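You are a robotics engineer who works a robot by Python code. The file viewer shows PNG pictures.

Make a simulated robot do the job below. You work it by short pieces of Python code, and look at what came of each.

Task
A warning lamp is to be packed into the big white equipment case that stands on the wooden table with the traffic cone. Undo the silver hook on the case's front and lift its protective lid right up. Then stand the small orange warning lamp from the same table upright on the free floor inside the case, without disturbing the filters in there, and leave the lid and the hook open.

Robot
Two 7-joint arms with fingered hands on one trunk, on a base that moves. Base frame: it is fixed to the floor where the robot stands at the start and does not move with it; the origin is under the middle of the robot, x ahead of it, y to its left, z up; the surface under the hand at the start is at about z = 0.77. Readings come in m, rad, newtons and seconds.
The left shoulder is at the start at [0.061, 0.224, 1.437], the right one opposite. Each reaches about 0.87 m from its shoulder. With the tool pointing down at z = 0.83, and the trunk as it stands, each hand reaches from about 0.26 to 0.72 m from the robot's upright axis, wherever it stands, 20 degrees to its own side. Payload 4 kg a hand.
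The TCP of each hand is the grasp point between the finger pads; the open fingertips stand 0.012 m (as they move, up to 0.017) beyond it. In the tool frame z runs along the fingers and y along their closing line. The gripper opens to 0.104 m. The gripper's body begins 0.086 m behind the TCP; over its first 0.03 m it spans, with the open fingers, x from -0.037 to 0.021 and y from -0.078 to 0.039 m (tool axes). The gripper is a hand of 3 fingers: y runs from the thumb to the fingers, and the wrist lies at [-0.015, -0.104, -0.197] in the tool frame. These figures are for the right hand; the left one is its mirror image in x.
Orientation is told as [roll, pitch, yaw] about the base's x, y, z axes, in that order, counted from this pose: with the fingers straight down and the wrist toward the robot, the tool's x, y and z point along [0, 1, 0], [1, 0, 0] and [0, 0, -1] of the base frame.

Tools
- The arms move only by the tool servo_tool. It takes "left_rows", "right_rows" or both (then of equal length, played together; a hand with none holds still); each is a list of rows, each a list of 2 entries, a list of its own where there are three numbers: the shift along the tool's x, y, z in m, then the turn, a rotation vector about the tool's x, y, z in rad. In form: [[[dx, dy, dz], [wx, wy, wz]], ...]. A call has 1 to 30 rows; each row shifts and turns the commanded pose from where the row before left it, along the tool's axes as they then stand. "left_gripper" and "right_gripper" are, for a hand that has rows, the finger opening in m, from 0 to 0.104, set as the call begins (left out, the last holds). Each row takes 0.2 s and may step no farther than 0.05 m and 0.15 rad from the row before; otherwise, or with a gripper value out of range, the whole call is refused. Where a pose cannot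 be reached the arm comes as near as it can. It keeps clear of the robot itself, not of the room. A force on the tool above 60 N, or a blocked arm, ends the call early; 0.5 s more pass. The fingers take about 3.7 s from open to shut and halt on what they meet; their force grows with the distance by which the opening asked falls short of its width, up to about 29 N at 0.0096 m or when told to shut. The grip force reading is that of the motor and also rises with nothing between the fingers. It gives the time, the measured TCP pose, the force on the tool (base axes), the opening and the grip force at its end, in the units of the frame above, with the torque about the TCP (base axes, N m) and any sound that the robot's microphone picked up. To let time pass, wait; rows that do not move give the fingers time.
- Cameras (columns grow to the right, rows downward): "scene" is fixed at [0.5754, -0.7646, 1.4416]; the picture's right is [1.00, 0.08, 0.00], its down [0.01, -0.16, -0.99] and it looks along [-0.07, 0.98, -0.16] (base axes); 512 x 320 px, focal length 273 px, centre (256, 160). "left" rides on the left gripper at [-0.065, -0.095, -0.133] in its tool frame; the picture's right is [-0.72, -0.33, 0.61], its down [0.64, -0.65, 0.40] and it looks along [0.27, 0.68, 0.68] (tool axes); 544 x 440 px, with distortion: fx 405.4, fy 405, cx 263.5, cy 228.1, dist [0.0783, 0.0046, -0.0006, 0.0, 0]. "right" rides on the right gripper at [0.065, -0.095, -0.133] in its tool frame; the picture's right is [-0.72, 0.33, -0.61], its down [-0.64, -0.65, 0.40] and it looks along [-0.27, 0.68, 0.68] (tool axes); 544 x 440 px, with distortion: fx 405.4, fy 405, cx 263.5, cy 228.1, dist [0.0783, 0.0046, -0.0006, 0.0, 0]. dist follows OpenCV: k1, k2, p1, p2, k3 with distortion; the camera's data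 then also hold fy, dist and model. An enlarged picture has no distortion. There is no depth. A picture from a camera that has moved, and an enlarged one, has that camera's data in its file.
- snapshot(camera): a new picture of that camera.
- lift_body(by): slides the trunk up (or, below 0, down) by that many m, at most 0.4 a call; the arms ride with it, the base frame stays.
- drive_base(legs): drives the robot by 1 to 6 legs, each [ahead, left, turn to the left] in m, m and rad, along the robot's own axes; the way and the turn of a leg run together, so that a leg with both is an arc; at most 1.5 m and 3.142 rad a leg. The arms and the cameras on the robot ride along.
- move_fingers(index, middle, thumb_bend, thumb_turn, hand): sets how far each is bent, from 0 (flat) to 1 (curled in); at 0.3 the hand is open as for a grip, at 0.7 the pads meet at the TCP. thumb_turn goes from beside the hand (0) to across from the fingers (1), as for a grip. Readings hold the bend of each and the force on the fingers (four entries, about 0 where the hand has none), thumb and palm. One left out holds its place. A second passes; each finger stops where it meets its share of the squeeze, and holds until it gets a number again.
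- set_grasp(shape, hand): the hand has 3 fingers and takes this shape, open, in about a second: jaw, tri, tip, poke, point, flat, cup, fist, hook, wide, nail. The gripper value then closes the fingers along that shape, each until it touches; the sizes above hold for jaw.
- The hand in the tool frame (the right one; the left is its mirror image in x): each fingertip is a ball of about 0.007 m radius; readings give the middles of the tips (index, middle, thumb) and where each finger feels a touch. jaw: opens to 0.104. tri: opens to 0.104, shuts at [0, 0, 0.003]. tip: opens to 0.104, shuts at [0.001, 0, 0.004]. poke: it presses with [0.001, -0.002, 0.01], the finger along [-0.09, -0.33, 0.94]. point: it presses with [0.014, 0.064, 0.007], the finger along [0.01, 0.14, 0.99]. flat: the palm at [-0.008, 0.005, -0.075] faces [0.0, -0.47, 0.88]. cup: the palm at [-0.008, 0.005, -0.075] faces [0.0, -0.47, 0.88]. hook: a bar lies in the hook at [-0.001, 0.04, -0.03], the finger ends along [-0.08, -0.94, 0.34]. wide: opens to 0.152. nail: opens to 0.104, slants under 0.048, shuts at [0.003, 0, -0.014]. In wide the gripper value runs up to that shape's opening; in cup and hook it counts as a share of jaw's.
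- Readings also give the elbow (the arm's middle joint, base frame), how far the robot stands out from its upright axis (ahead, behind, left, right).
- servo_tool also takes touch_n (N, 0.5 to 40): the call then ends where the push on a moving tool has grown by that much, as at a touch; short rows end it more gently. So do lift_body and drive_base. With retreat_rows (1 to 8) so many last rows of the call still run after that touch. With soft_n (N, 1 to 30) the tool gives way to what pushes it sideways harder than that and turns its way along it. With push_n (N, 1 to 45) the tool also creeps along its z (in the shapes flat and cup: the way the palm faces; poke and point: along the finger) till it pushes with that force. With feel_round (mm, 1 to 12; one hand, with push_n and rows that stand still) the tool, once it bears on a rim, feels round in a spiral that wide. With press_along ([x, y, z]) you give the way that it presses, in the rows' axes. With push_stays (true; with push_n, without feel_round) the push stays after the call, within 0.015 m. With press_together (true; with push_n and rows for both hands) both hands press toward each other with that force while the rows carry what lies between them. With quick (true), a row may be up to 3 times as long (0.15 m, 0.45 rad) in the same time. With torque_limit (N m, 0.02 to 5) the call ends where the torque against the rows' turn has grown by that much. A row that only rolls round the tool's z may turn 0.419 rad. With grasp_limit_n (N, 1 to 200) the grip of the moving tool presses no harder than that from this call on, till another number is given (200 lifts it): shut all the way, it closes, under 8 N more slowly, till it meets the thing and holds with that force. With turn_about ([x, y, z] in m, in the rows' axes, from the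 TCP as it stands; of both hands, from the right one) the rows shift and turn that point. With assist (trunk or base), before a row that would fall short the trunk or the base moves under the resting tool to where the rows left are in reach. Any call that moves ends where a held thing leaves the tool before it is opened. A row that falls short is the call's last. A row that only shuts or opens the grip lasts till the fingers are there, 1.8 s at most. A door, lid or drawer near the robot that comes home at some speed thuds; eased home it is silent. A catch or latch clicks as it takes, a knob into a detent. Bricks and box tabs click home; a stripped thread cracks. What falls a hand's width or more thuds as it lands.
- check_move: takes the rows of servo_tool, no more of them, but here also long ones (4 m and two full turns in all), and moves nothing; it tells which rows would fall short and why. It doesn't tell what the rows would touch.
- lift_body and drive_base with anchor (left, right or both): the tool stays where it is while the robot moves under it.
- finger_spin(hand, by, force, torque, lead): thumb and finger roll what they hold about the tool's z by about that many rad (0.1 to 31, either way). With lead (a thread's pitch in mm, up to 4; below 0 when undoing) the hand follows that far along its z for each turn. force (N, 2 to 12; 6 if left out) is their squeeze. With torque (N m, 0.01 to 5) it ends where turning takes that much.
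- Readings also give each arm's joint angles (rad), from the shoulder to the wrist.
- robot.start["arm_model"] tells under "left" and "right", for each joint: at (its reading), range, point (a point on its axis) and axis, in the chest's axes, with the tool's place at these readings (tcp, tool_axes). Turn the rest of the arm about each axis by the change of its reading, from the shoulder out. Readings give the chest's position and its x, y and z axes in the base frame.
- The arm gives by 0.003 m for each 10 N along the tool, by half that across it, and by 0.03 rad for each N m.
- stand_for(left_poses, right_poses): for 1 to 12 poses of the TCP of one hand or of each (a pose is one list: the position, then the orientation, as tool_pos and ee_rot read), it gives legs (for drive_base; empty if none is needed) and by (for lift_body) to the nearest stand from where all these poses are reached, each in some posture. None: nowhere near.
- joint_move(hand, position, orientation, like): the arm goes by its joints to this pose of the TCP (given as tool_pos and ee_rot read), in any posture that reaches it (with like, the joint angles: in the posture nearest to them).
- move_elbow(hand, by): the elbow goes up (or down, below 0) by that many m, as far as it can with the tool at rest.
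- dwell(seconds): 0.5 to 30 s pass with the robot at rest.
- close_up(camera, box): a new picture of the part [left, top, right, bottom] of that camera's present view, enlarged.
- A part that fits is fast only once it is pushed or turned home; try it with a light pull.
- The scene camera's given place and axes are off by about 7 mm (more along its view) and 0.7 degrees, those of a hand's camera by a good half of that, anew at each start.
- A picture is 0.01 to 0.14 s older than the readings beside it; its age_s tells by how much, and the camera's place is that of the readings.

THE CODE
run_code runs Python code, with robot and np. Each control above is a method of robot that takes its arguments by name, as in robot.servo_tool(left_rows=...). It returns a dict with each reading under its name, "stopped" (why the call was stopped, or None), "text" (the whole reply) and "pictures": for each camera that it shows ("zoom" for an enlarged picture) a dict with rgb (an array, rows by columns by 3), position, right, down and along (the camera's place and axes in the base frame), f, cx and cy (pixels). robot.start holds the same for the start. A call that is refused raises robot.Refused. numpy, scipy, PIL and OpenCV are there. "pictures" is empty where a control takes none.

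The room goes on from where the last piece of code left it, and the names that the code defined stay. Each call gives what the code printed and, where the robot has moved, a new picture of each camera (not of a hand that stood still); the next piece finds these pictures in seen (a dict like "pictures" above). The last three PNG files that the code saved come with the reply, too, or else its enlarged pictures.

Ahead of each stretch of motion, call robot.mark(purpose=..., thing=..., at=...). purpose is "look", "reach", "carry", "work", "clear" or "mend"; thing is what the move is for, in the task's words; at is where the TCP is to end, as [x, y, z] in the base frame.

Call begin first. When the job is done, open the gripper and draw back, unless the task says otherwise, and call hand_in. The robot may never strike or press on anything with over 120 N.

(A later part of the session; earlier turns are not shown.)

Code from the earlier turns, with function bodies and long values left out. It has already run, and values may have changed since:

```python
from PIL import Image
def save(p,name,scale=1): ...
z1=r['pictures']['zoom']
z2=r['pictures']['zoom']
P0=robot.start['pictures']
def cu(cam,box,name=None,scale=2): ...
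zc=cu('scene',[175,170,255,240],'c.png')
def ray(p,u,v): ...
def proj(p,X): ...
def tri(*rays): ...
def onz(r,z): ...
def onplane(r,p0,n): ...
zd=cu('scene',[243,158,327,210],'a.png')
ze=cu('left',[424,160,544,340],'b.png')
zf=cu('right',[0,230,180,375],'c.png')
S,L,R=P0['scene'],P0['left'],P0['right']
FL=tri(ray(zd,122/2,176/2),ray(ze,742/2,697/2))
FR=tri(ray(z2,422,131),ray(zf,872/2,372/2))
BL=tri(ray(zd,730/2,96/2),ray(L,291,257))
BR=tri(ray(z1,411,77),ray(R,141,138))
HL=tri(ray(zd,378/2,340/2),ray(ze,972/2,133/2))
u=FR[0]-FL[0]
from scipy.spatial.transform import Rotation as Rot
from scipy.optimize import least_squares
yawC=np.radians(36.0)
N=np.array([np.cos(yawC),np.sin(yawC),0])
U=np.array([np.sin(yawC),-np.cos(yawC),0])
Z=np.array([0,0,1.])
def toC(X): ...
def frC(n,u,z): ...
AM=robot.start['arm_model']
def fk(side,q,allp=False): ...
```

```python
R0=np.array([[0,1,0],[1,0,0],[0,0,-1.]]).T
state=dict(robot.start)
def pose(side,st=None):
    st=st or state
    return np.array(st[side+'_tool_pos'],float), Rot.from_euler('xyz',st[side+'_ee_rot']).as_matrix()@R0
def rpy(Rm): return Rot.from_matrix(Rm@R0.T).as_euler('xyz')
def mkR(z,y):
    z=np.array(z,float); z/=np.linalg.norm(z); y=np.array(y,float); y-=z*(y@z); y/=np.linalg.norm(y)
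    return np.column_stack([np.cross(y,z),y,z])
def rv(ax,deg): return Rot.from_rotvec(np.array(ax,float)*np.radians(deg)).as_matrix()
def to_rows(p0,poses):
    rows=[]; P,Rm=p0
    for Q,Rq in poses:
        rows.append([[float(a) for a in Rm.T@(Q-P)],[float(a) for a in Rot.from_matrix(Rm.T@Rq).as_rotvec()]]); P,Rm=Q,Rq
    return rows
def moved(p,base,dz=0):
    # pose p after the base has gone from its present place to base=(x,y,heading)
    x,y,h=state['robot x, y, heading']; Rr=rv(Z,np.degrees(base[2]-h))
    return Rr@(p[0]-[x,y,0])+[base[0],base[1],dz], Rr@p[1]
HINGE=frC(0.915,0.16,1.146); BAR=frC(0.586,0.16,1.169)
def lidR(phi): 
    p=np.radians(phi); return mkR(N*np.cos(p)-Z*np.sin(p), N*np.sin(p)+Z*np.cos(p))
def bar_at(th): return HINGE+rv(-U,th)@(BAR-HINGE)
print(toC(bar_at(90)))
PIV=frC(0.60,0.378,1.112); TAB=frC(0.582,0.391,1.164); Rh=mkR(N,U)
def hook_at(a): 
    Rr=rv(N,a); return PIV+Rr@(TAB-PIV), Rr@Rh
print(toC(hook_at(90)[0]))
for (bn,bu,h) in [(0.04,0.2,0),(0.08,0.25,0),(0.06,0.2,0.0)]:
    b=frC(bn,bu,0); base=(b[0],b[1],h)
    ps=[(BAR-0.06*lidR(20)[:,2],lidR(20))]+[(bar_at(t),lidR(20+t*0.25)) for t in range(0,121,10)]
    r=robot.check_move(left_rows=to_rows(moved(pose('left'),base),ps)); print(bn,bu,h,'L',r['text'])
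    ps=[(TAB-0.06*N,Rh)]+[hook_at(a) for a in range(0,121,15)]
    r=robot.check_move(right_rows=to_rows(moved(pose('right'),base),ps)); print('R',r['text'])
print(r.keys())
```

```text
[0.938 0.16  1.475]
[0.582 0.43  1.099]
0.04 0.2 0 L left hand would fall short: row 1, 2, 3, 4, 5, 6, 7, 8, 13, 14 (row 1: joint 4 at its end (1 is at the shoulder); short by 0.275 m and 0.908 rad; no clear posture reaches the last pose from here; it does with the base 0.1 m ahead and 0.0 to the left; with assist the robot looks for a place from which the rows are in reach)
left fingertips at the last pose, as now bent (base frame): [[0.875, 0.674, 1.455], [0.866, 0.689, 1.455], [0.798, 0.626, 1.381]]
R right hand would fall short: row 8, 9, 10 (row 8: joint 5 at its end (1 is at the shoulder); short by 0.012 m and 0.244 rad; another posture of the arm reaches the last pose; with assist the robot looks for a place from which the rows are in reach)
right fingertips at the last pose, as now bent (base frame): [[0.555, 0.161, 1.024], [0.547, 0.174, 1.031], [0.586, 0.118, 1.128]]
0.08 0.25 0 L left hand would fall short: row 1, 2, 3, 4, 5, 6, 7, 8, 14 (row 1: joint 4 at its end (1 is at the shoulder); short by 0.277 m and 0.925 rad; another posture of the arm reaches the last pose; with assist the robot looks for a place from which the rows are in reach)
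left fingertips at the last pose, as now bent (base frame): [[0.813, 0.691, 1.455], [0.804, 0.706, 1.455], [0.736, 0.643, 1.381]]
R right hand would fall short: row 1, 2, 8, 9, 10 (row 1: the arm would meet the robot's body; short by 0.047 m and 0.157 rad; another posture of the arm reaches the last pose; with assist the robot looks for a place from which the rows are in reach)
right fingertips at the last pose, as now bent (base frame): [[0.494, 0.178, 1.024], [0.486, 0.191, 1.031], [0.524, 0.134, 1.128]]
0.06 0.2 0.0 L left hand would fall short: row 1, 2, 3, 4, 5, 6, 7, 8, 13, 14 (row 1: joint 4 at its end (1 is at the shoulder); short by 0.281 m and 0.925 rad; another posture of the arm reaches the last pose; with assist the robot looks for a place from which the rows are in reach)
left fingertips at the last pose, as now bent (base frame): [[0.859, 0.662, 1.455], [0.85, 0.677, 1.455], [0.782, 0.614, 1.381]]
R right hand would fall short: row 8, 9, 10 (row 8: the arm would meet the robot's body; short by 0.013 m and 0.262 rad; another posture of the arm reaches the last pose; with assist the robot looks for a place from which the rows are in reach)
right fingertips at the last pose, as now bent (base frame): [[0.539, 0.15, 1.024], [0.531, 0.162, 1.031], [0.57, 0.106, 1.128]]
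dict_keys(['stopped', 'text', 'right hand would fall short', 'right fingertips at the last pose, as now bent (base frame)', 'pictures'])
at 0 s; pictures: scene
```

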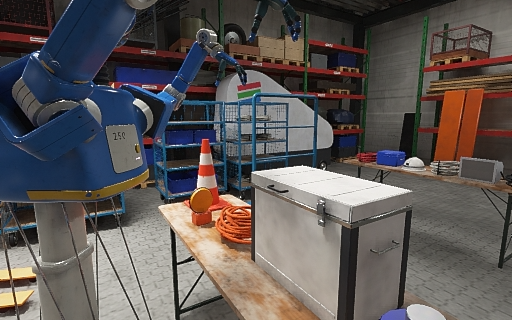

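```python
LIM=np.array(AM['left']['range'])
def chest_of(base,z=1.4347): return np.array([base[0],base[1],z]), rv(Z,np.degrees(base[2]))
def chest_now(): return np.array(state['chest position']), np.array(state['chest axes']).T
def fkw(side,q,ch,allp=False):
    o=fk(side,q,True); c,Rc=ch
    if allp: return c+Rc@o[0],Rc@o[1],c+o[2]@Rc.T
    return c+Rc@o[0],Rc@o[1]
def ik(side,p,ch,q0,qref=None,w=0.01):
    qref=np.array(q0 if qref is None else qref,float)
    def f(q):
        P,Rm=fkw(side,q,ch)
        return np.r_[(P-p[0])*3,Rot.from_matrix(Rm.T@p[1]).as_rotvec(),w*(q-qref)]
    s=least_squares(f,np.clip(q0,LIM[:,0]+0.051,LIM[:,1]-0.051),bounds=(LIM[:,0]+0.05,LIM[:,1]-0.05),max_nfev=60)
    return s.x,np.linalg.norm(s.fun[:6])
def track(side,ps,ch,q0,show=True,qref=None):
    q=np.array(q0,float); out=[]
    for p in ps:
        q,e=ik(side,p,ch,q,None if qref is None else 0.7*q+0.3*np.array(qref)); out.append(q)
        pts=fkw(side,q,ch,True)[2]
        if show: print(np.round(q,2),round(e,3),'elb',np.round(toC(pts[3]),2),'wr',np.round(toC(pts[5]),2))
    return out
b=frC(0.06,0.2,0); base=(b[0],b[1],0); ch=chest_of(base)
print('left lid')
ps=[(BAR-0.06*lidR(20)[:,2],lidR(20))]+[(bar_at(t),lidR(20+t*0.2)) for t in range(0,121,15)]
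track('left',ps,ch,[0,0.8,0,2,0,0,0],qref=[0.5,0.8,0,1.3,0,0,0]);
for nm,Rh_,q0 in (('handshake',mkR(N,U),[0.3,0.5,0,1.5,-2.2,0.5,-2.2]),('overpron',mkR(N,-U),[0.5,0.8,-0.5,1.5,-0.8,0.5,-0.5]),('overpron pitched',mkR(N-0.5*Z,-U),[0.5,0.8,-0.5,1.5,-0.8,0.5,-0.5]),('handshake pitched',mkR(N-0.5*Z,U),[0.3,0.5,0,1.5,-2.2,0.5,-2.2])):
    Rh=Rh_; print(nm)
    ps=[(TAB-0.06*N,Rh)]+[hook_at(a) for a in range(0,121,30)]
    track('right',ps,ch,q0)
    r=robot.check_move(right_rows=to_rows(moved(pose('right'),base),ps)); print('R',r['text'].split('\n')[0])
```

```text
left lid
[-0.57  0.6  -0.58  2.34 -1.74 -1.29  1.69] 0.001 elb [ 0.21 -0.16  1.2 ] wr [0.31 0.14 1.16]
[-0.47  0.61 -0.48  2.22 -1.62 -1.23  1.75] 0.0 elb [ 0.24 -0.15  1.19] wr [0.36 0.14 1.14]
[-0.53  0.23 -0.17  2.46 -1.42 -0.77  1.34] 0.008 elb [ 0.16 -0.07  1.15] wr [0.38 0.15 1.23]
[-0.24  0.18  0.    2.46 -1.   -0.79  0.89] 0.113 elb [ 0.24 -0.02  1.12] wr [0.44 0.16 1.29]
[ 0.03  0.87  0.03  2.46 -0.48 -1.36  1.03] 0.064 elb [ 0.42 -0.12  1.23] wr [0.49 0.15 1.39]
[ 0.24  0.8   0.21  2.32 -0.22 -1.32  0.75] 0.0 elb [ 0.46 -0.07  1.23] wr [0.55 0.14 1.46]
[ 0.46  0.77  0.25  2.02 -0.12 -1.22  0.59] 0.0 elb [ 0.5  -0.02  1.25] wr [0.63 0.14 1.5 ]
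[ 0.65  0.77  0.25  1.66 -0.08 -1.06  0.5 ] 0.0 elb [0.53 0.02 1.29] wr [0.72 0.14 1.51]
[ 0.84  0.77  0.22  1.23 -0.07 -0.84  0.44] 0.0 elb [0.56 0.05 1.33] wr [0.8  0.14 1.51]
[ 1.14  0.78  0.17  0.56 -0.12 -0.48  0.41] 0.001 elb [0.58 0.09 1.41] wr [0.88 0.14 1.48]
handshake
[-0.38 -0.35 -0.71  1.62 -2.23 -0.53 -2.95] 0.092 elb [-0.    0.27  1.15] wr [0.32 0.29 1.12]
[-0.05 -0.35 -0.69  1.35 -2.04 -0.71 -2.95] 0.125 elb [0.06 0.33 1.14] wr [0.38 0.29 1.11]
[ 0.53  0.09 -1.14  1.64 -0.7  -1.36 -2.95] 0.001 elb [0.13 0.52 1.16] wr [0.38 0.32 1.19]
[ 0.43  0.11 -0.96  1.72 -0.37 -1.18 -2.83] 0.0 elb [0.11 0.51 1.15] wr [0.38 0.36 1.21]
[ 0.35  0.12 -0.8   1.73  0.02 -0.98 -2.75] 0.0 elb [0.08 0.51 1.14] wr [0.38 0.41 1.2 ]
[ 0.3   0.13 -0.71  1.65  0.51 -0.77 -2.75] 0.0 elb [0.07 0.51 1.14] wr [0.38 0.46 1.17]
R right hand would fall short: row 5, 6 (row 5: the arm would meet the robot's body; short by 0.013 m and 0.262 rad; another posture of the arm reaches the last pose; with assist the robot looks for a place from which the rows are in reach)
overpron
[ 0.53  0.6  -1.08  1.87 -0.61  0.09 -0.21] 0.0 elb [0.04 0.65 1.21] wr [0.32 0.5  1.18]
[ 0.63  0.47 -1.06  1.66 -0.6   0.15 -0.2 ] 0.0 elb [0.09 0.63 1.21] wr [0.38 0.5  1.18]
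[ 0.39  0.27 -0.78  1.44 -0.36  0.53 -0.26] 0.0 elb [0.07 0.56 1.15] wr [0.38 0.51 1.11]
[ 0.3   0.09 -0.66  1.19 -0.13  0.81 -0.17] 0.0 elb [0.08 0.5  1.14] wr [0.38 0.49 1.04]
[ 0.26 -0.09 -0.57  0.96  0.07  1.   -0.  ] 0.0 elb [0.1  0.44 1.13] wr [0.38 0.45 0.99]
[ 0.21 -0.26 -0.5   0.82  0.26  1.07  0.21] 0.0 elb [0.11 0.39 1.14] wr [0.38 0.38 0.98]
R right hand would fall short: row 1, 2, 3, 4, 5, 6 (row 1: joint 5 at its end (1 is at the shoulder); short by 0.238 m and 1.187 rad; another posture of the arm reaches the last pose; with assist the robot looks for a place from which the rows are in reach)
overpron pitched
[ 0.34  0.25 -0.6   1.95 -2.13  0.95  1.33] 0.001 elb [0.06 0.55 1.15] wr [0.35 0.5  1.27]
[ 0.48  0.16 -0.6   1.72 -2.1   0.91  1.27] 0.0 elb [0.11 0.54 1.16] wr [0.41 0.5  1.27]
[ 0.35  0.02 -0.33  1.49 -1.6   0.98  0.97] 0.0 elb [0.1  0.49 1.14] wr [0.41 0.56 1.19]
[ 0.33 -0.14 -0.1   1.15 -1.23  1.16  0.81] 0.0 elb [0.12 0.45 1.14] wr [0.41 0.57 1.09]
[ 0.43 -0.26  0.11  0.7  -0.94  1.36  0.75] 0.0 elb [0.15 0.44 1.16] wr [0.41 0.53 0.99]
[ 0.6  -0.33  0.34  0.18 -0.7   1.56  0.77] 0.039 elb [0.2  0.44 1.19] wr [0.4  0.45 0.95]
R right hand would fall short: row 1, 2, 3, 4, 5, 6 (row 1: joint 5, 7 at its end (1 is at the shoulder); short by 0.093 m and 0.436 rad; the last pose is in reach with the trunk moved by -0.1 m; with assist the robot looks for a place from which the rows are in reach)
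handshake pitched
[-0.67 -0.35 -0.65  1.82 -2.5  -0.23 -2.95] 0.437 elb [-0.05  0.23  1.18] wr [0.25 0.31 1.11]
[-0.24 -0.35 -0.56  1.45 -2.28 -0.42 -2.95] 0.5 elb [0.02 0.3  1.14] wr [0.34 0.33 1.07]
[ 1.07  0.34 -1.39  1.8   0.16 -1.46 -2.95] 0.001 elb [0.21 0.62 1.3 ] wr [0.4  0.36 1.27]
[ 0.89  0.47 -1.22  1.8   0.38 -1.04 -2.88] 0.0 elb [0.15 0.65 1.27] wr [0.4  0.44 1.25]
[ 0.78  0.53 -1.16  1.66  0.77 -0.57 -2.95] 0.0 elb [0.12 0.66 1.25] wr [0.4 0.5 1.2]
[ 1.06  0.53 -1.68  1.43  0.84  0.22 -2.34] 0.001 elb [0.17 0.67 1.31] wr [0.4  0.53 1.13]
R every row is in reach
at 0 s; pictures: scene
```

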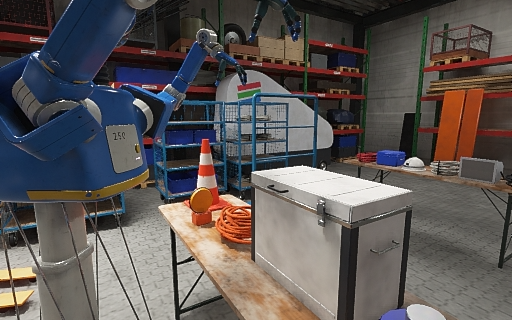

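```python
from scipy.spatial.transform import Slerp, RotationSpline
from scipy.interpolate import CubicSpline
def spline(keys,step=0.04,astep=0.12,ease=True,nmin=2,n=None):
    Ps=np.array([k[0] for k in keys]); Rs=Rot.from_matrix(np.array([k[1] for k in keys]))
    d=[max(np.linalg.norm(Ps[i+1]-Ps[i])/step,(Rs[i].inv()*Rs[i+1]).magnitude()/astep,1e-3) for i in range(len(keys)-1)]
    t=np.r_[0,np.cumsum(d)]
    if len(keys)==2:
        fP=lambda s: Ps[0]+(Ps[1]-Ps[0])*s/t[-1]; fR=Slerp(t,Rs)
    else:
        fP=CubicSpline(t,Ps,bc_type='natural'); fR=RotationSpline(t,Rs)
    n=n or max(nmin,int(np.ceil(t[-1]*(1.25 if ease else 1))))
    s=np.arange(1,n+1)/n
    if ease:
        v=np.minimum(1,np.minimum(np.arange(n)+1,n-np.arange(n))/max(1,min(4,n/4))); s=np.cumsum(v)/v.sum()
    return [(np.array(fP(x)),fR(x).as_matrix()) for x in np.clip(s*t[-1],0,t[-1])]
def short(r): return ' | '.join(l for l in r['text'].split('\n') if 'fingertips' not in l)
Rh=mkR(N-0.45*Z,U)
for (bn,bu,h,dz) in [(0.085,0.08,0,0),(0.07,0.08,0,0),(0.085,0.04,0,0),(0.085,0.08,0,0.06),(0.06,0.12,0,0.06)]:
  b=frC(bn,bu,0); base=(b[0],b[1],h)
  for ph0 in (20,30):
    p0=moved(pose('left'),base,dz); pre=(BAR-0.05*lidR(ph0)[:,2],lidR(ph0))
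    Rm=Slerp([0,1],Rot.from_matrix([p0[1],pre[1]]))(0.5).as_matrix()
    mid=(frC(0.66,0.17,1.39),Rm)
    ps=spline([p0,mid,pre],n=8,ease=False)+[(bar_at(t),lidR(ph0+t*(42-ph0)/110)) for t in range(0,121,10)]
    r=robot.check_move(left_rows=to_rows(p0,ps)); print(bn,bu,h,dz,ph0,'L',short(r))
  ps=[(TAB-0.06*Rh[:,2],Rh)]+[hook_at(a) for a in range(0,121,15)]
  r=robot.check_move(right_rows=to_rows(moved(pose('right'),base,dz),ps)); print('R',short(r))
```

```text
0.085 0.08 0 0 20 L left hand would fall short: row 6, 7, 8, 9, 10, 11, 12, 13, 19, 20, 21 (row 6: joint 1, 2, 4 at its end (1 is at the shoulder); short by 0.027 m and 0.087 rad; another posture of the arm reaches the last pose; with assist the robot looks for a place from which the rows are in reach)
0.085 0.08 0 0 30 L left hand would fall short: row 6, 7, 8, 9, 10, 11, 12, 13, 19, 20, 21 (row 6: joint 1, 2, 4 at its end (1 is at the shoulder); short by 0.01 m and 0.035 rad; another posture of the arm reaches the last pose; with assist the robot looks for a place from which the rows are in reach)
R every row is in reach
0.07 0.08 0 0 20 L left hand would fall short: row 6, 7, 8, 9, 10, 11, 12, 13, 19, 20, 21 (row 6: joint 1, 2 at its end (1 is at the shoulder); short by 0.022 m and 0.07 rad; another posture of the arm reaches the last pose; with assist the robot looks for a place from which the rows are in reach)
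0.07 0.08 0 0 30 L left hand would fall short: row 6, 7, 8, 9, 10, 11, 12, 13, 19, 20, 21 (row 6: joint 1, 2 at its end (1 is at the shoulder); short by 0.005 m and 0.017 rad; another posture of the arm reaches the last pose; with assist the robot looks for a place from which the rows are in reach)
R every row is in reach
0.085 0.04 0 0 20 L left hand would fall short: row 6, 7, 8, 9, 10, 11, 12, 13, 14, 15, 18, 19, 20, 21 (row 6: joint 1, 2 at its end (1 is at the shoulder); short by 0.043 m and 0.14 rad; another posture of the arm reaches the last pose; with assist the robot looks for a place from which the rows are in reach)
0.085 0.04 0 0 30 L left hand would fall short: row 6, 7, 8, 9, 10, 11, 12, 13, 14, 18, 19, 20, 21 (row 6: joint 1, 2 at its end (1 is at the shoulder); short by 0.028 m and 0.07 rad; another posture of the arm reaches the last pose; with assist the robot looks for a place from which the rows are in reach)
R right hand would fall short: row 5 (row 5: joint 5 at its end (1 is at the shoulder); short by 0.014 m and 0.262 rad; another posture of the arm reaches the last pose; with assist the robot looks for a place from which the rows are in reach)
0.085 0.08 0 0.06 20 L left hand would fall short: row 6, 7, 8, 9, 10, 11, 12, 13, 14, 15, 18, 19, 20, 21 (row 6: joint 1, 2 at its end (1 is at the shoulder); short by 0.045 m and 0.14 rad; another posture of the arm reaches the last pose; with assist the robot looks for a place from which the rows are in reach)
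0.085 0.08 0 0.06 30 L left hand would fall short: row 6, 7, 8, 9, 10, 11, 12, 13, 14, 18, 19, 20, 21 (row 6: joint 1, 2 at its end (1 is at the shoulder); short by 0.028 m and 0.07 rad; another posture of the arm reaches the last pose; with assist the robot looks for a place from which the rows are in reach)
R right hand would fall short: row 5, 6, 7, 8, 9 (row 5: joint 3, 5 at its end (1 is at the shoulder); short by 0.011 m and 0.209 rad; another posture of the arm reaches the last pose; with assist the robot looks for a place from which the rows are in reach)
0.06 0.12 0 0.06 20 L left hand would fall short: row 6, 7, 8, 9, 10, 11, 12, 13, 14, 19, 20, 21 (row 6: joint 1, 2 at its end (1 is at the shoulder); short by 0.027 m and 0.087 rad; another posture of the arm reaches the last pose; with assist the robot looks for a place from which the rows are in reach)
0.06 0.12 0 0.06 30 L left hand would fall short: row 6, 7, 8, 9, 10, 11, 12, 13, 19, 20, 21 (row 6: joint 1, 2 at its end (1 is at the shoulder); short by 0.009 m and 0.017 rad; another posture of the arm reaches the last pose; with assist the robot looks for a place from which the rows are in reach)
R right hand would fall short: row 5, 6 (row 5: joint 5 at its end (1 is at the shoulder); short by 0.004 m and 0.087 rad; another posture of the arm reaches the last pose; with assist the robot looks for a place from which the rows are in reach)
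at 0 s; pictures: scene
```

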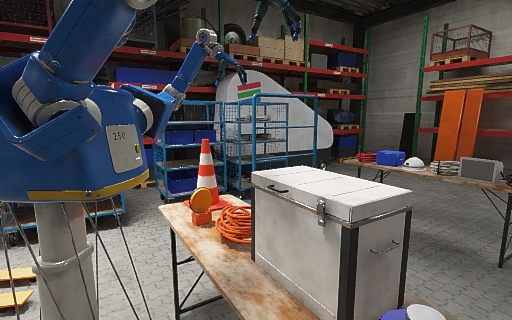

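```python
b=frC(0.075,0.12,0); base=(b[0],b[1],0); ch=chest_of(base); print(base)
qL=np.array(state['left_joint angles'])
for ph0 in (25,):
  for q0 in ([0,0.8,0,2.2,-1.4,-1.2,1.4],[0,0.8,0,2.2,1.7,1.2,-1.7]):
    ps=[(BAR-0.05*lidR(ph0)[:,2],lidR(ph0))]+[(bar_at(t),lidR(ph0+t*(42-ph0)/110)) for t in range(0,121,15)]
    qs=track('left',ps,ch,q0)
    print('path')
    for s in np.linspace(0,1,11):
        q=qL+(qs[0]-qL)*s; P,Rm,pts=fkw('left',q,ch,True)
        print(round(s,1),np.round(toC(P),2),'z',np.round(toC(Rm[:,2]),2),'y',np.round(toC(Rm[:,1]),2),'elb',np.round(toC(pts[3]),2),'wr',np.round(toC(pts[5]),2))
```

```text
(np.float64(0.13121050485321784), np.float64(-0.05299814540305821), 0)
[-0.33  0.45 -0.74  2.3  -1.64 -1.36  1.43] 0.0 elb [ 0.26 -0.17  1.15] wr [0.32 0.14 1.18]
[-0.27  0.48 -0.64  2.2  -1.54 -1.32  1.5 ] 0.0 elb [ 0.28 -0.17  1.15] wr [0.36 0.14 1.16]
[-0.18  0.49 -0.55  2.43 -1.3  -1.33  1.18] 0.0 elb [ 0.31 -0.15  1.15] wr [0.38 0.14 1.25]
[-0.15 -0.35 -0.11  2.46 -1.05 -0.65  0.42] 0.047 elb [0.19 0.06 1.14] wr [0.43 0.16 1.33]
[ 0.26 -0.1   0.09  2.46 -0.73 -1.08  0.2 ] 0.005 elb [0.33 0.07 1.13] wr [0.48 0.15 1.41]
[ 0.54  0.05  0.27  2.27 -0.56 -1.2   0.14] 0.0 elb [0.42 0.09 1.18] wr [0.55 0.14 1.47]
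[ 0.72  0.18  0.39  1.99 -0.45 -1.17  0.14] 0.0 elb [0.48 0.09 1.22] wr [0.63 0.14 1.5 ]
[ 0.86  0.3   0.45  1.65 -0.4  -1.03  0.17] 0.0 elb [0.52 0.09 1.27] wr [0.72 0.14 1.52]
[ 1.    0.41  0.49  1.23 -0.4  -0.83  0.23] 0.0 elb [0.55 0.08 1.32] wr [0.81 0.14 1.51]
[ 1.22  0.56  0.48  0.59 -0.55 -0.5   0.43] 0.001 elb [0.58 0.08 1.4 ] wr [0.88 0.14 1.48]
path
0.0 [ 0.63 -0.04  1.58] z [ 0.01 -0.   -1.  ] y [0.81 0.59 0.  ] elb [ 0.44 -0.27  1.53] wr [ 0.55 -0.11  1.78]
0.1 [ 0.7 -0.1  1.5] z [-0.01 -0.09 -1.  ] y [ 0.97  0.26 -0.03] elb [ 0.43 -0.29  1.49] wr [ 0.6  -0.12  1.7 ]
0.2 [ 0.74 -0.16  1.41] z [-0.02 -0.21 -0.98] y [ 1.   -0.02 -0.01] elb [ 0.42 -0.3   1.44] wr [ 0.64 -0.13  1.61]
0.3 [ 0.76 -0.2   1.33] z [-0.02 -0.34 -0.94] y [ 0.98 -0.21  0.06] elb [ 0.41 -0.3   1.4 ] wr [ 0.65 -0.13  1.51]
0.4 [ 0.76 -0.22  1.26] z [ 0.02 -0.48 -0.88] y [ 0.95 -0.28  0.17] elb [ 0.4  -0.3   1.35] wr [ 0.65 -0.11  1.42]
0.5 [ 0.75 -0.21  1.19] z [ 0.11 -0.58 -0.81] y [ 0.92 -0.25  0.3 ] elb [ 0.38 -0.29  1.31] wr [ 0.63 -0.09  1.33]
0.6 [ 0.73 -0.17  1.14] z [ 0.25 -0.62 -0.75] y [ 0.89 -0.15  0.43] elb [ 0.36 -0.28  1.27] wr [ 0.58 -0.05  1.25]
0.7 [ 0.71 -0.1   1.11] z [ 0.44 -0.57 -0.69] y [ 0.83 -0.03  0.55] elb [ 0.33 -0.26  1.23] wr [ 0.53 -0.    1.2 ]
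0.8 [ 0.66 -0.02  1.11] z [ 0.63 -0.44 -0.64] y [0.73 0.06 0.68] elb [ 0.31 -0.23  1.2 ] wr [0.46 0.05 1.17]
0.9 [0.61 0.08 1.13] z [ 0.8  -0.23 -0.56] y [0.59 0.08 0.81] elb [ 0.28 -0.2   1.17] wr [0.39 0.1  1.16]
1.0 [0.54 0.16 1.19] z [ 0.91  0.   -0.42] y [0.42 0.   0.91] elb [ 0.26 -0.17  1.15] wr [0.32 0.14 1.18]
[-0.34  0.45 -0.73  2.3   1.5   1.35 -1.71] 0.0 elb [ 0.25 -0.17  1.15] wr [0.32 0.14 1.18]
[-0.28  0.47 -0.64  2.2   1.6   1.31 -1.64] 0.0 elb [ 0.28 -0.17  1.15] wr [0.36 0.14 1.16]
[-0.19  0.48 -0.54  2.43  1.83  1.32 -1.96] 0.0 elb [ 0.31 -0.15  1.15] wr [0.38 0.14 1.25]
[-0.15 -0.35 -0.11  2.46  2.09  0.65 -2.73] 0.047 elb [0.19 0.06 1.14] wr [0.43 0.16 1.33]
[ 0.26 -0.09  0.08  2.46  2.41  1.08 -2.93] 0.005 elb [0.33 0.07 1.13] wr [0.48 0.15 1.41]
[ 0.52  0.11  0.24  2.27  2.59  1.23 -2.95] 0.0 elb [0.43 0.07 1.18] wr [0.55 0.14 1.47]
[ 0.71  0.23  0.35  1.99  2.7   1.19 -2.95] 0.0 elb [0.49 0.08 1.22] wr [0.63 0.14 1.5 ]
[ 0.85  0.34  0.41  1.65  2.76  1.05 -2.92] 0.0 elb [0.53 0.08 1.27] wr [0.72 0.14 1.52]
[ 0.99  0.44  0.44  1.23  2.76  0.84 -2.87] 0.0 elb [0.56 0.07 1.32] wr [0.81 0.14 1.51]
[ 1.21  0.57  0.43  0.59  2.62  0.51 -2.68] 0.001 elb [0.58 0.07 1.4 ] wr [0.88 0.14 1.48]
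path
0.0 [ 0.63 -0.04  1.58] z [ 0.01 -0.   -1.  ] y [0.81 0.59 0.  ] elb [ 0.44 -0.27  1.53] wr [ 0.55 -0.11  1.78]
0.1 [ 0.69 -0.02  1.52] z [ 0.1   0.09 -0.99] y [0.72 0.68 0.14] elb [ 0.43 -0.29  1.49] wr [ 0.6  -0.12  1.7 ]
0.2 [ 0.73 -0.01  1.45] z [ 0.21  0.19 -0.96] y [0.62 0.74 0.28] elb [ 0.42 -0.3   1.44] wr [ 0.64 -0.13  1.61]
0.3 [0.76 0.02 1.38] z [ 0.33  0.3  -0.9 ] y [0.5  0.75 0.43] elb [ 0.41 -0.3   1.4 ] wr [ 0.65 -0.13  1.51]
0.4 [0.77 0.05 1.32] z [ 0.45  0.4  -0.8 ] y [0.39 0.71 0.58] elb [ 0.4  -0.3   1.35] wr [ 0.65 -0.11  1.42]
0.5 [0.76 0.08 1.27] z [ 0.57  0.48 -0.67] y [0.3  0.64 0.71] elb [ 0.38 -0.29  1.31] wr [ 0.63 -0.09  1.33]
0.6 [0.73 0.12 1.23] z [ 0.68  0.51 -0.52] y [0.23 0.53 0.82] elb [ 0.36 -0.28  1.27] wr [ 0.58 -0.05  1.25]
0.7 [0.7  0.14 1.21] z [ 0.79  0.47 -0.39] y [0.2 0.4 0.9] elb [ 0.33 -0.26  1.23] wr [ 0.53 -0.    1.2 ]
0.8 [0.65 0.16 1.2 ] z [ 0.89  0.35 -0.3 ] y [0.22 0.26 0.94] elb [ 0.31 -0.23  1.2 ] wr [0.46 0.05 1.17]
0.9 [0.6  0.16 1.2 ] z [ 0.93  0.18 -0.31] y [0.29 0.13 0.95] elb [ 0.28 -0.2   1.17] wr [0.39 0.1  1.16]
1.0 [0.54 0.16 1.19] z [ 0.91  0.   -0.42] y [0.42 0.   0.91] elb [ 0.25 -0.17  1.15] wr [0.32 0.14 1.18]
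at 0 s; pictures: none, as the robot has not moved
```

```python
def phi_of(t): return float(np.interp(t,[0,40,75,110,125],[12,12,22,42,52]))
def yawed(Rm,deg): return rv(Z,deg)@Rm
for (bn,bu) in [(0.07,0.10),(0.07,0.14)]:
  b=frC(bn,bu,0); base=(b[0],b[1],0); ch=chest_of(base)
  p0=moved(pose('left'),base); pre=(BAR-0.05*lidR(12)[:,2],lidR(12))
  for k,mids in enumerate([
     [(frC(0.74,-0.06,1.42),yawed(lidR(75),-10)),(frC(0.68,0.06,1.28),yawed(lidR(40),10))],
     [(frC(0.75,-0.10,1.40),yawed(lidR(70),5)),(frC(0.68,0.03,1.27),yawed(lidR(35),15))],
     [(frC(0.76,-0.04,1.42),yawed(lidR(50),0))],
     [(frC(0.76,-0.08,1.40),yawed(lidR(45),10))],
     [(frC(0.76,0.0,1.42),yawed(lidR(40),0))]]):
    path=spline([p0]+mids+[pre],n=16,ease=False)
    ps=path+[(bar_at(t),lidR(phi_of(t))) for t in range(0,121,10)]
    r=robot.check_move(left_rows=to_rows(p0,ps)); print(bn,bu,k,'L',short(r)[:230])
    if bu==0.10 and k in(1,3): track('left',ps,ch,qL)
```

```text
0.07 0.1 0 L every row is in reach
0.07 0.1 1 L every row is in reach
[-0.49  1.68  1.34  1.77  1.68 -1.72  0.32] 0.0 elb [ 0.42 -0.31  1.5 ] wr [ 0.57 -0.14  1.74]
[-0.52  1.61  1.29  1.83  1.55 -1.64  0.38] 0.0 elb [ 0.42 -0.31  1.48] wr [ 0.58 -0.15  1.71]
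[-0.56  1.55  1.24  1.89  1.43 -1.56  0.48] 0.0 elb [ 0.41 -0.32  1.47] wr [ 0.59 -0.15  1.67]
[-0.59  1.51  1.18  1.95  1.29 -1.48  0.61] 0.0 elb [ 0.4  -0.33  1.46] wr [ 0.59 -0.14  1.64]
[-0.62  1.48  1.1   2.02  1.13 -1.41  0.77] 0.0 elb [ 0.39 -0.33  1.45] wr [ 0.59 -0.13  1.6 ]
[-0.63  1.46  1.    2.12  0.93 -1.37  0.97] 0.0 elb [ 0.39 -0.33  1.44] wr [ 0.59 -0.1   1.56]
[-0.64  1.46  0.85  2.24  0.69 -1.37  1.21] 0.0 elb [ 0.39 -0.33  1.44] wr [ 0.57 -0.07  1.51]
[-0.63  1.54  0.65  2.35  0.42 -1.44  1.5 ] 0.0 elb [ 0.41 -0.32  1.45] wr [ 0.55 -0.04  1.46]
[-0.69  1.83  0.43  2.41  0.24 -1.58  1.95] 0.0 elb [ 0.44 -0.29  1.52] wr [0.52 0.   1.4 ]
[-1.04  2.25  0.53  2.41  0.24 -1.8   2.4 ] 0.0 elb [ 0.5  -0.19  1.58] wr [0.49 0.04 1.35]
[-1.1   2.52  0.49  2.41  0.32 -1.96  2.66] 0.055 elb [ 0.52 -0.11  1.59] wr [0.47 0.06 1.32]
[-1.1   2.52  0.48  2.44  0.23 -1.96  2.65] 0.198 elb [ 0.52 -0.11  1.59] wr [0.46 0.06 1.32]
[-1.1   2.52  0.47  2.46  0.14 -1.96  2.62] 0.323 elb [ 0.52 -0.11  1.59] wr [0.45 0.05 1.32]
[-1.1   2.52  0.45  2.46  0.03 -1.96  2.59] 0.442 elb [ 0.52 -0.11  1.59] wr [0.45 0.05 1.32]
[-1.1   2.52  0.42  2.46 -0.1  -1.95  2.57] 0.559 elb [ 0.52 -0.11  1.58] wr [0.45 0.04 1.31]
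[-1.1   2.52  0.38  2.46 -0.26 -1.93  2.54] 0.675 elb [ 0.52 -0.11  1.58] wr [0.45 0.03 1.31]
[-1.1   2.52  0.38  2.46 -0.23 -1.93  2.55] 0.621 elb [ 0.52 -0.11  1.58] wr [0.45 0.03 1.31]
[-1.1   2.52  0.46  2.46 -0.2  -1.96  2.48] 0.5 elb [ 0.52 -0.11  1.59] wr [0.45 0.05 1.32]
[-1.1   2.52  0.56  2.46 -0.16 -1.96  2.41] 0.385 elb [ 0.52 -0.11  1.59] wr [0.45 0.07 1.33]
[-1.1   2.52  0.64  2.39 -0.13 -1.96  2.35] 0.275 elb [ 0.52 -0.11  1.59] wr [0.47 0.09 1.34]
[-1.1   2.52  0.71  2.32 -0.11 -1.96  2.3 ] 0.164 elb [ 0.52 -0.1   1.59] wr [0.49 0.11 1.36]
[-1.1   2.52  0.78  2.25 -0.05 -1.95  2.26] 0.041 elb [ 0.52 -0.1   1.59] wr [0.5  0.13 1.37]
[-1.06  2.5   0.81  2.1   0.01 -1.76  2.23] 0.0 elb [ 0.52 -0.11  1.6 ] wr [0.55 0.14 1.4 ]
[-1.04  2.47  0.82  1.94  0.06 -1.54  2.19] 0.0 elb [ 0.51 -0.12  1.6 ] wr [0.6  0.14 1.43]
[-1.05  2.5   0.84  1.73  0.14 -1.31  2.16] 0.0 elb [ 0.51 -0.11  1.6 ] wr [0.66 0.14 1.46]
[-1.1   2.52  0.88  1.5   0.23 -1.06  2.09] 0.03 elb [ 0.52 -0.1   1.59] wr [0.71 0.14 1.49]
[-1.1   2.52  0.86  1.35  0.35 -0.83  2.02] 0.126 elb [ 0.52 -0.1   1.59] wr [0.75 0.11 1.51]
[-1.1   2.52  0.81  1.25  0.47 -0.65  1.95] 0.249 elb [ 0.52 -0.1   1.59] wr [0.77 0.08 1.52]
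[-1.1   2.52  0.75  1.18  0.62 -0.52  1.86] 0.386 elb [ 0.52 -0.1   1.59] wr [0.79 0.06 1.52]
0.07 0.1 2 L left hand would fall short: row 12, 13, 14, 15, 16, 17, 18, 19, 20, 21, 22, 27, 28, 29 (row 12: joint 1, 6 at its end (1 is at the shoulder); short by 0.012 m and 0.017 rad; another posture of the arm reaches the last pose; with a
0.07 0.1 3 L every row is in reach
[-0.48  1.67  1.35  1.8   1.66 -1.7   0.32] 0.0 elb [ 0.42 -0.31  1.5 ] wr [ 0.56 -0.14  1.74]
[-0.5   1.59  1.31  1.91  1.5  -1.59  0.39] 0.0 elb [ 0.42 -0.32  1.48] wr [ 0.56 -0.14  1.71]
[-0.53  1.51  1.26  2.01  1.32 -1.49  0.5 ] 0.0 elb [ 0.41 -0.32  1.46] wr [ 0.56 -0.13  1.67]
[-0.55  1.45  1.19  2.1   1.11 -1.39  0.64] 0.0 elb [ 0.4  -0.33  1.44] wr [ 0.56 -0.12  1.63]
[-0.57  1.41  1.08  2.18  0.88 -1.33  0.81] 0.0 elb [ 0.39 -0.33  1.42] wr [ 0.56 -0.11  1.58]
[-0.57  1.38  0.95  2.25  0.63 -1.31  1.  ] 0.0 elb [ 0.39 -0.33  1.41] wr [ 0.56 -0.09  1.54]
[-0.55  1.36  0.79  2.31  0.38 -1.32  1.19] 0.0 elb [ 0.39 -0.33  1.4 ] wr [ 0.55 -0.07  1.5 ]
[-0.52  1.36  0.61  2.36  0.14 -1.37  1.36] 0.0 elb [ 0.39 -0.33  1.4 ] wr [ 0.54 -0.05  1.45]
[-0.46  1.36  0.41  2.41 -0.09 -1.45  1.5 ] 0.0 elb [ 0.4  -0.32  1.39] wr [ 0.53 -0.03  1.41]
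[-0.37  1.33  0.16  2.45 -0.31 -1.53  1.57] 0.0 elb [ 0.41 -0.31  1.37] wr [ 0.51 -0.01  1.37]
[-0.27  1.08 -0.04  2.46 -0.63 -1.5   1.45] 0.013 elb [ 0.39 -0.29  1.29] wr [0.49 0.01 1.32]
[-0.28  0.79 -0.15  2.46 -0.95 -1.36  1.34] 0.006 elb [ 0.34 -0.25  1.21] wr [0.46 0.04 1.28]
[-0.29  0.73 -0.34  2.43 -1.2  -1.37  1.41] 0.0 elb [ 0.33 -0.24  1.2 ] wr [0.42 0.06 1.24]
[-0.27  0.66 -0.53  2.35 -1.44 -1.39  1.48] 0.0 elb [ 0.31 -0.23  1.18] wr [0.39 0.09 1.2 ]
[-0.24  0.58 -0.7   2.23 -1.66 -1.43  1.54] 0.0 elb [ 0.3  -0.2   1.16] wr [0.36 0.11 1.16]
[-0.21  0.49 -0.83  2.08 -1.83 -1.5   1.6 ] 0.0 elb [ 0.29 -0.17  1.15] wr [0.32 0.14 1.12]
[-0.14  0.52 -0.75  2.   -1.74 -1.45  1.67] 0.0 elb [ 0.32 -0.17  1.15] wr [0.37 0.14 1.11]
[-0.12  0.54 -0.69  2.16 -1.66 -1.4   1.51] 0.0 elb [ 0.33 -0.17  1.15] wr [0.38 0.14 1.16]
[-0.07  0.56 -0.61  2.28 -1.53 -1.35  1.36] 0.0 elb [ 0.35 -0.17  1.16] wr [0.4  0.14 1.22]
[ 0.02  0.59 -0.5   2.35 -1.37 -1.31  1.23] 0.0 elb [ 0.38 -0.15  1.16] wr [0.43 0.14 1.27]
[ 0.13  0.62 -0.39  2.35 -1.18 -1.28  1.13] 0.0 elb [ 0.42 -0.14  1.18] wr [0.46 0.14 1.31]
[ 0.26  0.66 -0.26  2.31 -0.94 -1.28  1.03] 0.0 elb [ 0.45 -0.13  1.2 ] wr [0.5  0.14 1.36]
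[ 0.38  0.7  -0.17  2.2  -0.75 -1.25  0.97] 0.0 elb [ 0.49 -0.11  1.22] wr [0.55 0.14 1.4 ]
[ 0.49  0.74 -0.11  2.05 -0.6  -1.2   0.95] 0.0 elb [ 0.51 -0.1   1.25] wr [0.6  0.14 1.43]
[ 0.61  0.77 -0.09  1.85 -0.47 -1.13  0.92] 0.0 elb [ 0.53 -0.08  1.27] wr [0.66 0.14 1.46]
[ 0.73  0.78 -0.08  1.62 -0.34 -1.06  0.87] 0.0 elb [ 0.55 -0.06  1.3 ] wr [0.72 0.14 1.49]
[ 0.87  0.78 -0.1   1.34 -0.25 -0.96  0.82] 0.0 elb [ 0.57 -0.04  1.33] wr [0.77 0.14 1.5 ]
[ 1.04  0.76 -0.12  0.98 -0.19 -0.82  0.77] 0.0 elb [ 0.58 -0.01  1.37] wr [0.83 0.14 1.5 ]
[ 1.42  0.69 -0.17  0.2  -0.21 -0.48  0.73] 0.01 elb [0.58 0.06 1.47] wr [0.89 0.14 1.5 ]
0.07 0.1 4 L every row is in reach
0.07 0.14 0 L left hand would fall short: row 12, 13, 14, 15, 16, 17, 18, 19, 20, 21, 22, 28, 29 (row 12: joint 1, 2, 6 at its end (1 is at the shoulder); short by 0.024 m and 0.07 rad; another posture of the arm reaches the last pose; with ass
0.07 0.14 1 L every row is in reach
0.07 0.14 2 L left hand would fall short: row 13, 14, 15, 16, 17, 18, 19, 20, 21, 22, 28, 29 (row 13: joint 1, 4, 6 at its end (1 is at the shoulder); short by 0.051 m and 0.07 rad; another posture of the arm reaches the last pose; with assist 
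0.07 0.14 3 L every row is in reach
0.07 0.14 4 L every row is in reach
at 0 s; pictures: scene
```

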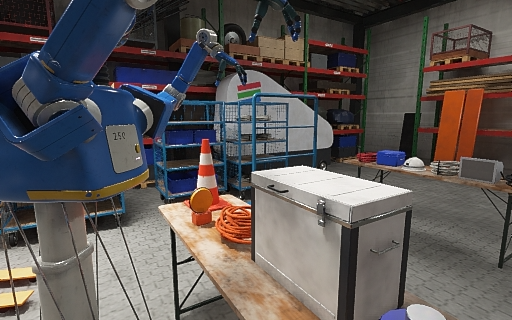

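```python
def upd(r,show=True):
    global state
    for k,v in r.items():
        if k not in('pictures','text'): state[k]=v
    if show:
        print('stopped:',r['stopped'],'t',r.get('time_s'),'base',state['robot x, y, heading'],'chest',state['chest position'])
        for s in ('left','right'):
            P,Rm=pose(s)
            print(s,'C',np.round(toC(P),4),'F',np.round(toC(state[s+'_contact_force']),1),'T',np.round(toC(state[s+'_ft_torque']),2),'open',state[s+'_opening'],'gf',state[s+'_grasp_force'],'ff',state[s+'_finger forces'],'q',np.round(state[s+'_joint angles'],2),'elb',np.round(toC(state[s+'_elbow']),2))
        known=set(robot.start.keys())
        for k in r:
            if k not in known: print('  ',k,':',r[k])
        for l in r['text'].split('\n'):
            if ':' not in l: print('  >',l)
    return r
b=frC(0.07,0.12,0); x,y,h=state['robot x, y, heading']
robot.mark(purpose='reach',thing='silver hook',at=[float(a) for a in TAB])
r=upd(robot.drive_base(legs=[[float(b[0]-x),float(b[1]-y),0.0]]))
print(r['text'])
```

```text
stopped: None t 2.0 base [0.1224, -0.0535, -0.0] chest [0.1324, -0.0541, 1.4348]
left C [ 0.6352 -0.0338  1.5768] F [-0.3  0.2  0. ] T [-0.    0.02 -0.01] open 0.1036 gf 0.1 ff [0.0, 0.1, 0.1, 0.0, 0.1, 0.0] q [-0.45  1.77  1.38  1.72  1.81 -1.82  0.3 ] elb [ 0.44 -0.28  1.53]
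right C [0.5335 0.4418 1.645 ] F [-0.4 -0.5 -0.2] T [ 0.01 -0.02 -0.02] open 0.1038 gf 0.0 ff [0.0, 0.0, 0.1, 0.0, 0.0, 0.1] q [ 2.32  0.72 -1.39  1.16 -1.41  1.63 -2.18] elb [0.17 0.5  1.7 ]
time_s: 2.0
left_tool_pos: [0.494, 0.4007, 1.5768]
left_ee_rot: [0.002, 0.005, -0.002]
left_contact_force: [-0.1, -0.3, 0.0]
left_ft_torque: [0.01, -0.02, -0.01]
left_opening: 0.1036
left_grasp_force: 0.1
left_shape: jaw
left_bend: [0.3, 0.3, 0.3, 0.97]
left_finger forces: [0.0, 0.1, 0.1, 0.0, 0.1, 0.0]
left_fingertips: [[-0.0063, 0.0592, 0.0028], [0.0105, 0.0582, 0.0042], [0.0, -0.0591, 0.0021]]
left_joint angles: [-0.452, 1.768, 1.382, 1.724, 1.81, -1.815, 0.298]
left_elbow: [0.1908, 0.4804, 1.5275]
right_tool_pos: [0.6913, -0.0438, 1.645]
right_ee_rot: [0.0, 0.003, -0.002]
right_contact_force: [-0.6, 0.2, -0.2]
right_ft_torque: [0.0, 0.02, -0.02]
right_opening: 0.1038
right_grasp_force: 0.0
right_shape: jaw
right_bend: [0.3, 0.3, 0.3, 0.97]
right_finger forces: [0.0, 0.0, 0.1, 0.0, 0.0, 0.1]
right_fingertips: [[0.0063, 0.0583, 0.0034], [-0.0113, 0.0592, 0.0041], [0.0002, -0.0589, 0.002]]
right_joint angles: [2.321, 0.717, -1.389, 1.164, -1.412, 1.632, -2.176]
right_elbow: [0.4318, -0.3015, 1.7022]
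trunk travel left (down, up): [-0.85, 0.09]
robot x, y, heading: [0.1224, -0.0535, -0.0]
stands out: [0.641, 0.336, 0.6, 0.318]
chest position: [0.1324, -0.0541, 1.4348]
chest axes: [[1.0, -0.0002, -0.0038], [0.0002, 1.0, 0.0], [0.0038, 0.0, 1.0]]
at 2 s; pictures: scene, right, left
```

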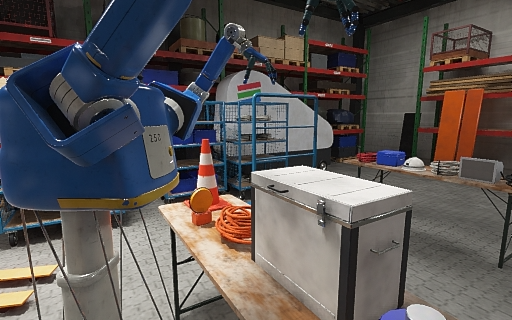

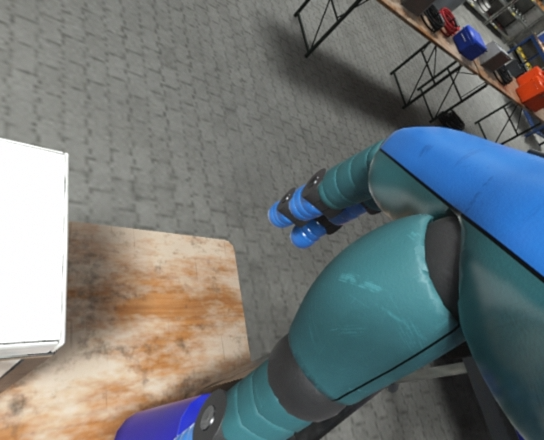

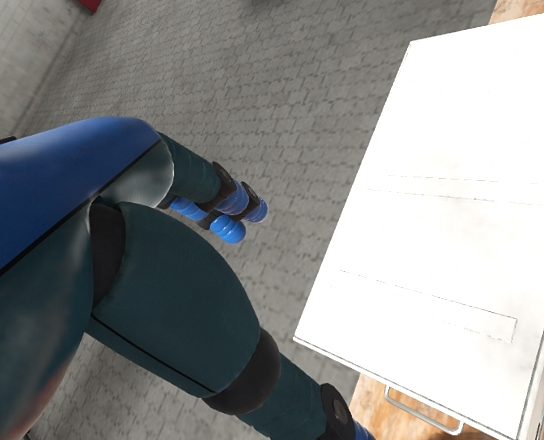

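```python
P1=dict(seen)
for pit in (20,25,30,35):
    Rh=mkR(N*np.cos(np.radians(pit))-Z*np.sin(np.radians(pit)),U)
    p0=pose('right'); pre=(TAB-0.05*Rh[:,2],Rh)
    path=spline([p0,pre],step=0.04,astep=0.125)
    ps=path+[hook_at(a) for a in range(0,121,20)]
    r=robot.check_move(right_rows=to_rows(p0,ps)); print(pit,len(path),short(r))
Rh=mkR(N*np.cos(np.radians(30))-Z*np.sin(np.radians(30)),U)
pre=(TAB-0.05*Rh[:,2],Rh)
track('right',spline([p0,pre],n=10,ease=False)+[hook_at(a) for a in range(0,121,20)],chest_now(),state['right_joint angles']);
```

```text
20 16 every row is in reach
25 15 every row is in reach
30 15 every row is in reach
35 15 every row is in reach
[ 2.26  0.8  -1.4   1.42 -1.47  1.52 -1.9 ] 0.0 elb [0.16 0.53 1.69] wr [0.43 0.39 1.79]
[ 2.21  0.86 -1.43  1.63 -1.56  1.43 -1.63] 0.0 elb [0.15 0.55 1.68] wr [0.41 0.38 1.74]
[ 2.16  0.9  -1.46  1.81 -1.69  1.36 -1.35] 0.0 elb [0.14 0.57 1.66] wr [0.4  0.38 1.68]
[ 2.09  0.9  -1.49  1.96 -1.85  1.33 -1.06] 0.0 elb [0.15 0.58 1.65] wr [0.39 0.37 1.62]
[ 2.02  0.87 -1.53  2.07 -2.03  1.35 -0.77] 0.0 elb [0.16 0.58 1.63] wr [0.38 0.36 1.57]
[ 1.93  0.81 -1.57  2.14 -2.22  1.41 -0.5 ] 0.0 elb [0.18 0.59 1.6 ] wr [0.37 0.34 1.51]
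[ 1.83  0.73 -1.63  2.17 -2.4   1.5  -0.26] 0.0 elb [0.21 0.59 1.56] wr [0.37 0.33 1.45]
[ 1.73  0.63 -1.69  2.16 -2.57  1.6  -0.05] 0.0 elb [0.23 0.58 1.52] wr [0.36 0.32 1.39]
[ 1.61  0.52 -1.75  2.11 -2.71  1.69  0.13] 0.0 elb [0.25 0.57 1.48] wr [0.36 0.3  1.33]
[ 1.53  0.4  -1.83  2.01 -2.81  1.76  0.33] 0.0 elb [0.27 0.55 1.43] wr [0.36 0.29 1.27]
[ 1.52  0.32 -1.85  1.81 -2.81  1.64  0.31] 0.0 elb [0.28 0.53 1.42] wr [0.4  0.29 1.25]
[ 1.44  0.5  -1.75  1.87 -2.77  1.36  0.4 ] 0.0 elb [0.24 0.58 1.42] wr [0.4  0.34 1.27]
[ 1.35  0.65 -1.66  1.87 -2.71  1.04  0.45] 0.0 elb [0.2  0.61 1.4 ] wr [0.4  0.4  1.28]
[ 1.25  0.74 -1.6   1.81 -2.59  0.69  0.48] 0.0 elb [0.17 0.63 1.39] wr [0.4  0.45 1.26]
[ 1.22  0.76 -1.65  1.68 -2.38  0.3   0.48] 0.0 elb [0.16 0.63 1.38] wr [0.4  0.5  1.23]
[ 1.27  0.7  -1.86  1.52 -2.32 -0.16  0.72] 0.0 elb [0.18 0.62 1.38] wr [0.4  0.53 1.18]
[ 1.2   0.61 -1.92  1.32 -2.33 -0.53  0.95] 0.0 elb [0.19 0.61 1.35] wr [0.4  0.54 1.12]
at 2 s; pictures: scene
```

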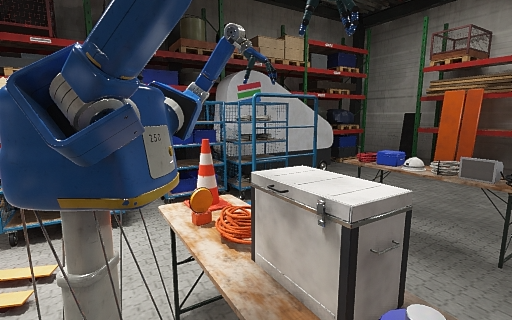

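```python
def fl(X): return [round(float(a),4) for a in X]
pit=22
Rh=mkR(N*np.cos(np.radians(pit))-Z*np.sin(np.radians(pit)),U)
cmd={'left':pose('left'),'right':pose('right')}
def go(left=None,right=None,show=True,**kw):
    a={}
    if left is not None: a['left_rows']=to_rows(cmd['left'],left)
    if right is not None: a['right_rows']=to_rows(cmd['right'],right)
    r=upd(robot.servo_tool(**a,**kw),show)
    for s,pp in (('left',left),('right',right)):
        if pp is not None:
            P,Rm=pose(s); print(s,'err',np.round(toC(P-pp[-1][0]),4),np.round(toC(Rot.from_matrix(Rm@pp[-1][1].T).as_rotvec()),3))
            cmd[s]=pp[-1] if r['stopped'] is None else pose(s)
    return r
pre=(TAB-0.05*Rh[:,2],Rh)
path=spline([cmd['right'],pre],step=0.04,astep=0.125)
robot.mark(purpose='reach',thing='silver hook',at=fl(TAB))
r=go(right=path,right_gripper=0.04)
```

```text
stopped: None t 6.1 base [0.1222, -0.0531, -0.0] chest [0.1286, -0.0504, 1.4342]
left C [ 0.6354 -0.0387  1.5773] F [-0.2 -1.5 -0.6] T [ 0.01 -0.03  0.01] open 0.1036 gf 0.1 ff [0.1, 0.1, 0.1, 0.1, 0.0, 0.1] q [-0.45  1.77  1.38  1.72  1.81 -1.82  0.3 ] elb [ 0.44 -0.28  1.53]
right C [0.5347 0.3888 1.1853] F [ 0.5  0.3 -0.1] T [ 0.    0.01 -0.01] open 0.0405 gf 0.0 ff [0.0, 0.1, 0.0, 0.0, 0.1, 0.1] q [ 1.68  0.3  -2.05  2.01 -2.79  1.75  0.66] elb [0.29 0.51 1.47]
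   right joints allow a turn about the tool's z of : [5.061, -0.698]
right err [-0.001  -0.0022  0.0026] [-0.    -0.005  0.003]
at 6 s; pictures: scene, right, left
```

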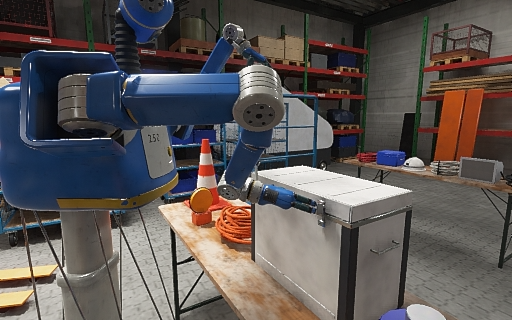

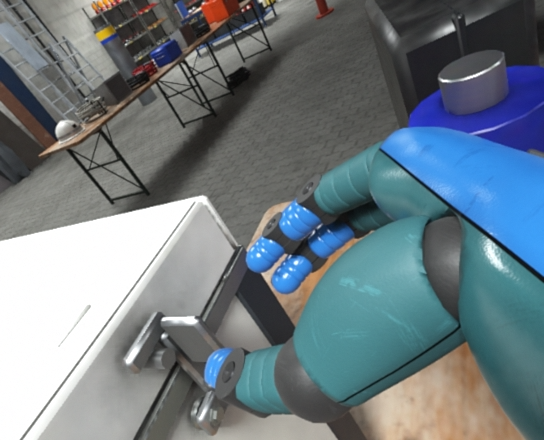

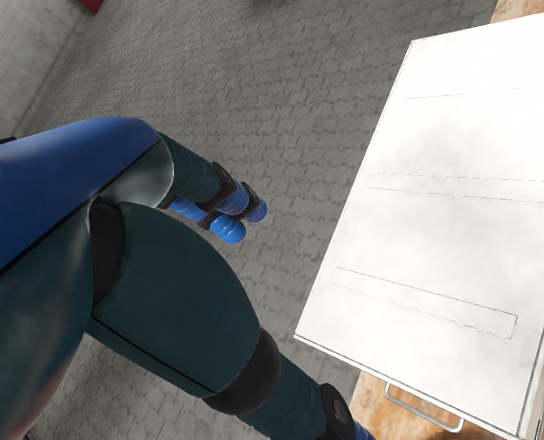

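```python
from PIL import ImageDraw
def draw(p,pts,name,scale=2):
    im=Image.fromarray(p['rgb'].astype(np.uint8)); im=im.resize((im.width*scale,im.height*scale),Image.LANCZOS); d=ImageDraw.Draw(im)
    for X in pts:
        u,v=proj(p,X)*scale; d.line([u-6,v,u+6,v],fill=(255,0,0)); d.line([u,v-6,u,v+6],fill=(255,0,0))
    im.save(name)
def tips(side):
    P,Rm=pose(side); return [P+Rm@np.array(t) for t in state[side+'_fingertips']]
hp=[np.array([0.7067,0.0458,1.1118]),np.array([0.6964,0.0229,1.181]),np.array([0.6967,0.023,1.1476])]
zk=cu('right',[105,300,275,440]); draw(zk,hp+tips('right'),'a.png')
zl=cu('scene',[295,188,350,228]); draw(zl,hp+tips('right'),'b.png')
zm=cu('right',[180,180,340,310]); draw(zm,[FR[0]]+tips('right'),'c.png')
print(state['right_fingertips'],[toC(t) for t in tips('right')],[toC(h) for h in hp],toC(zk['position']))
```

```text
[[0.0063, 0.0267, 0.0046], [-0.0107, 0.0272, 0.0033], [0.0001, -0.0275, 0.003]] [array([0.5414, 0.4155, 1.1894]), array([0.5338, 0.416 , 1.1741]), array([0.5374, 0.3613, 1.1843])] [array([0.5987, 0.3783, 1.1118]), array([0.5769, 0.3908, 1.181 ]), array([0.5772, 0.3909, 1.1476])] [0.4383 0.2942 1.2953]
at 6 s; pictures: a.png, b.png, c.png
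```

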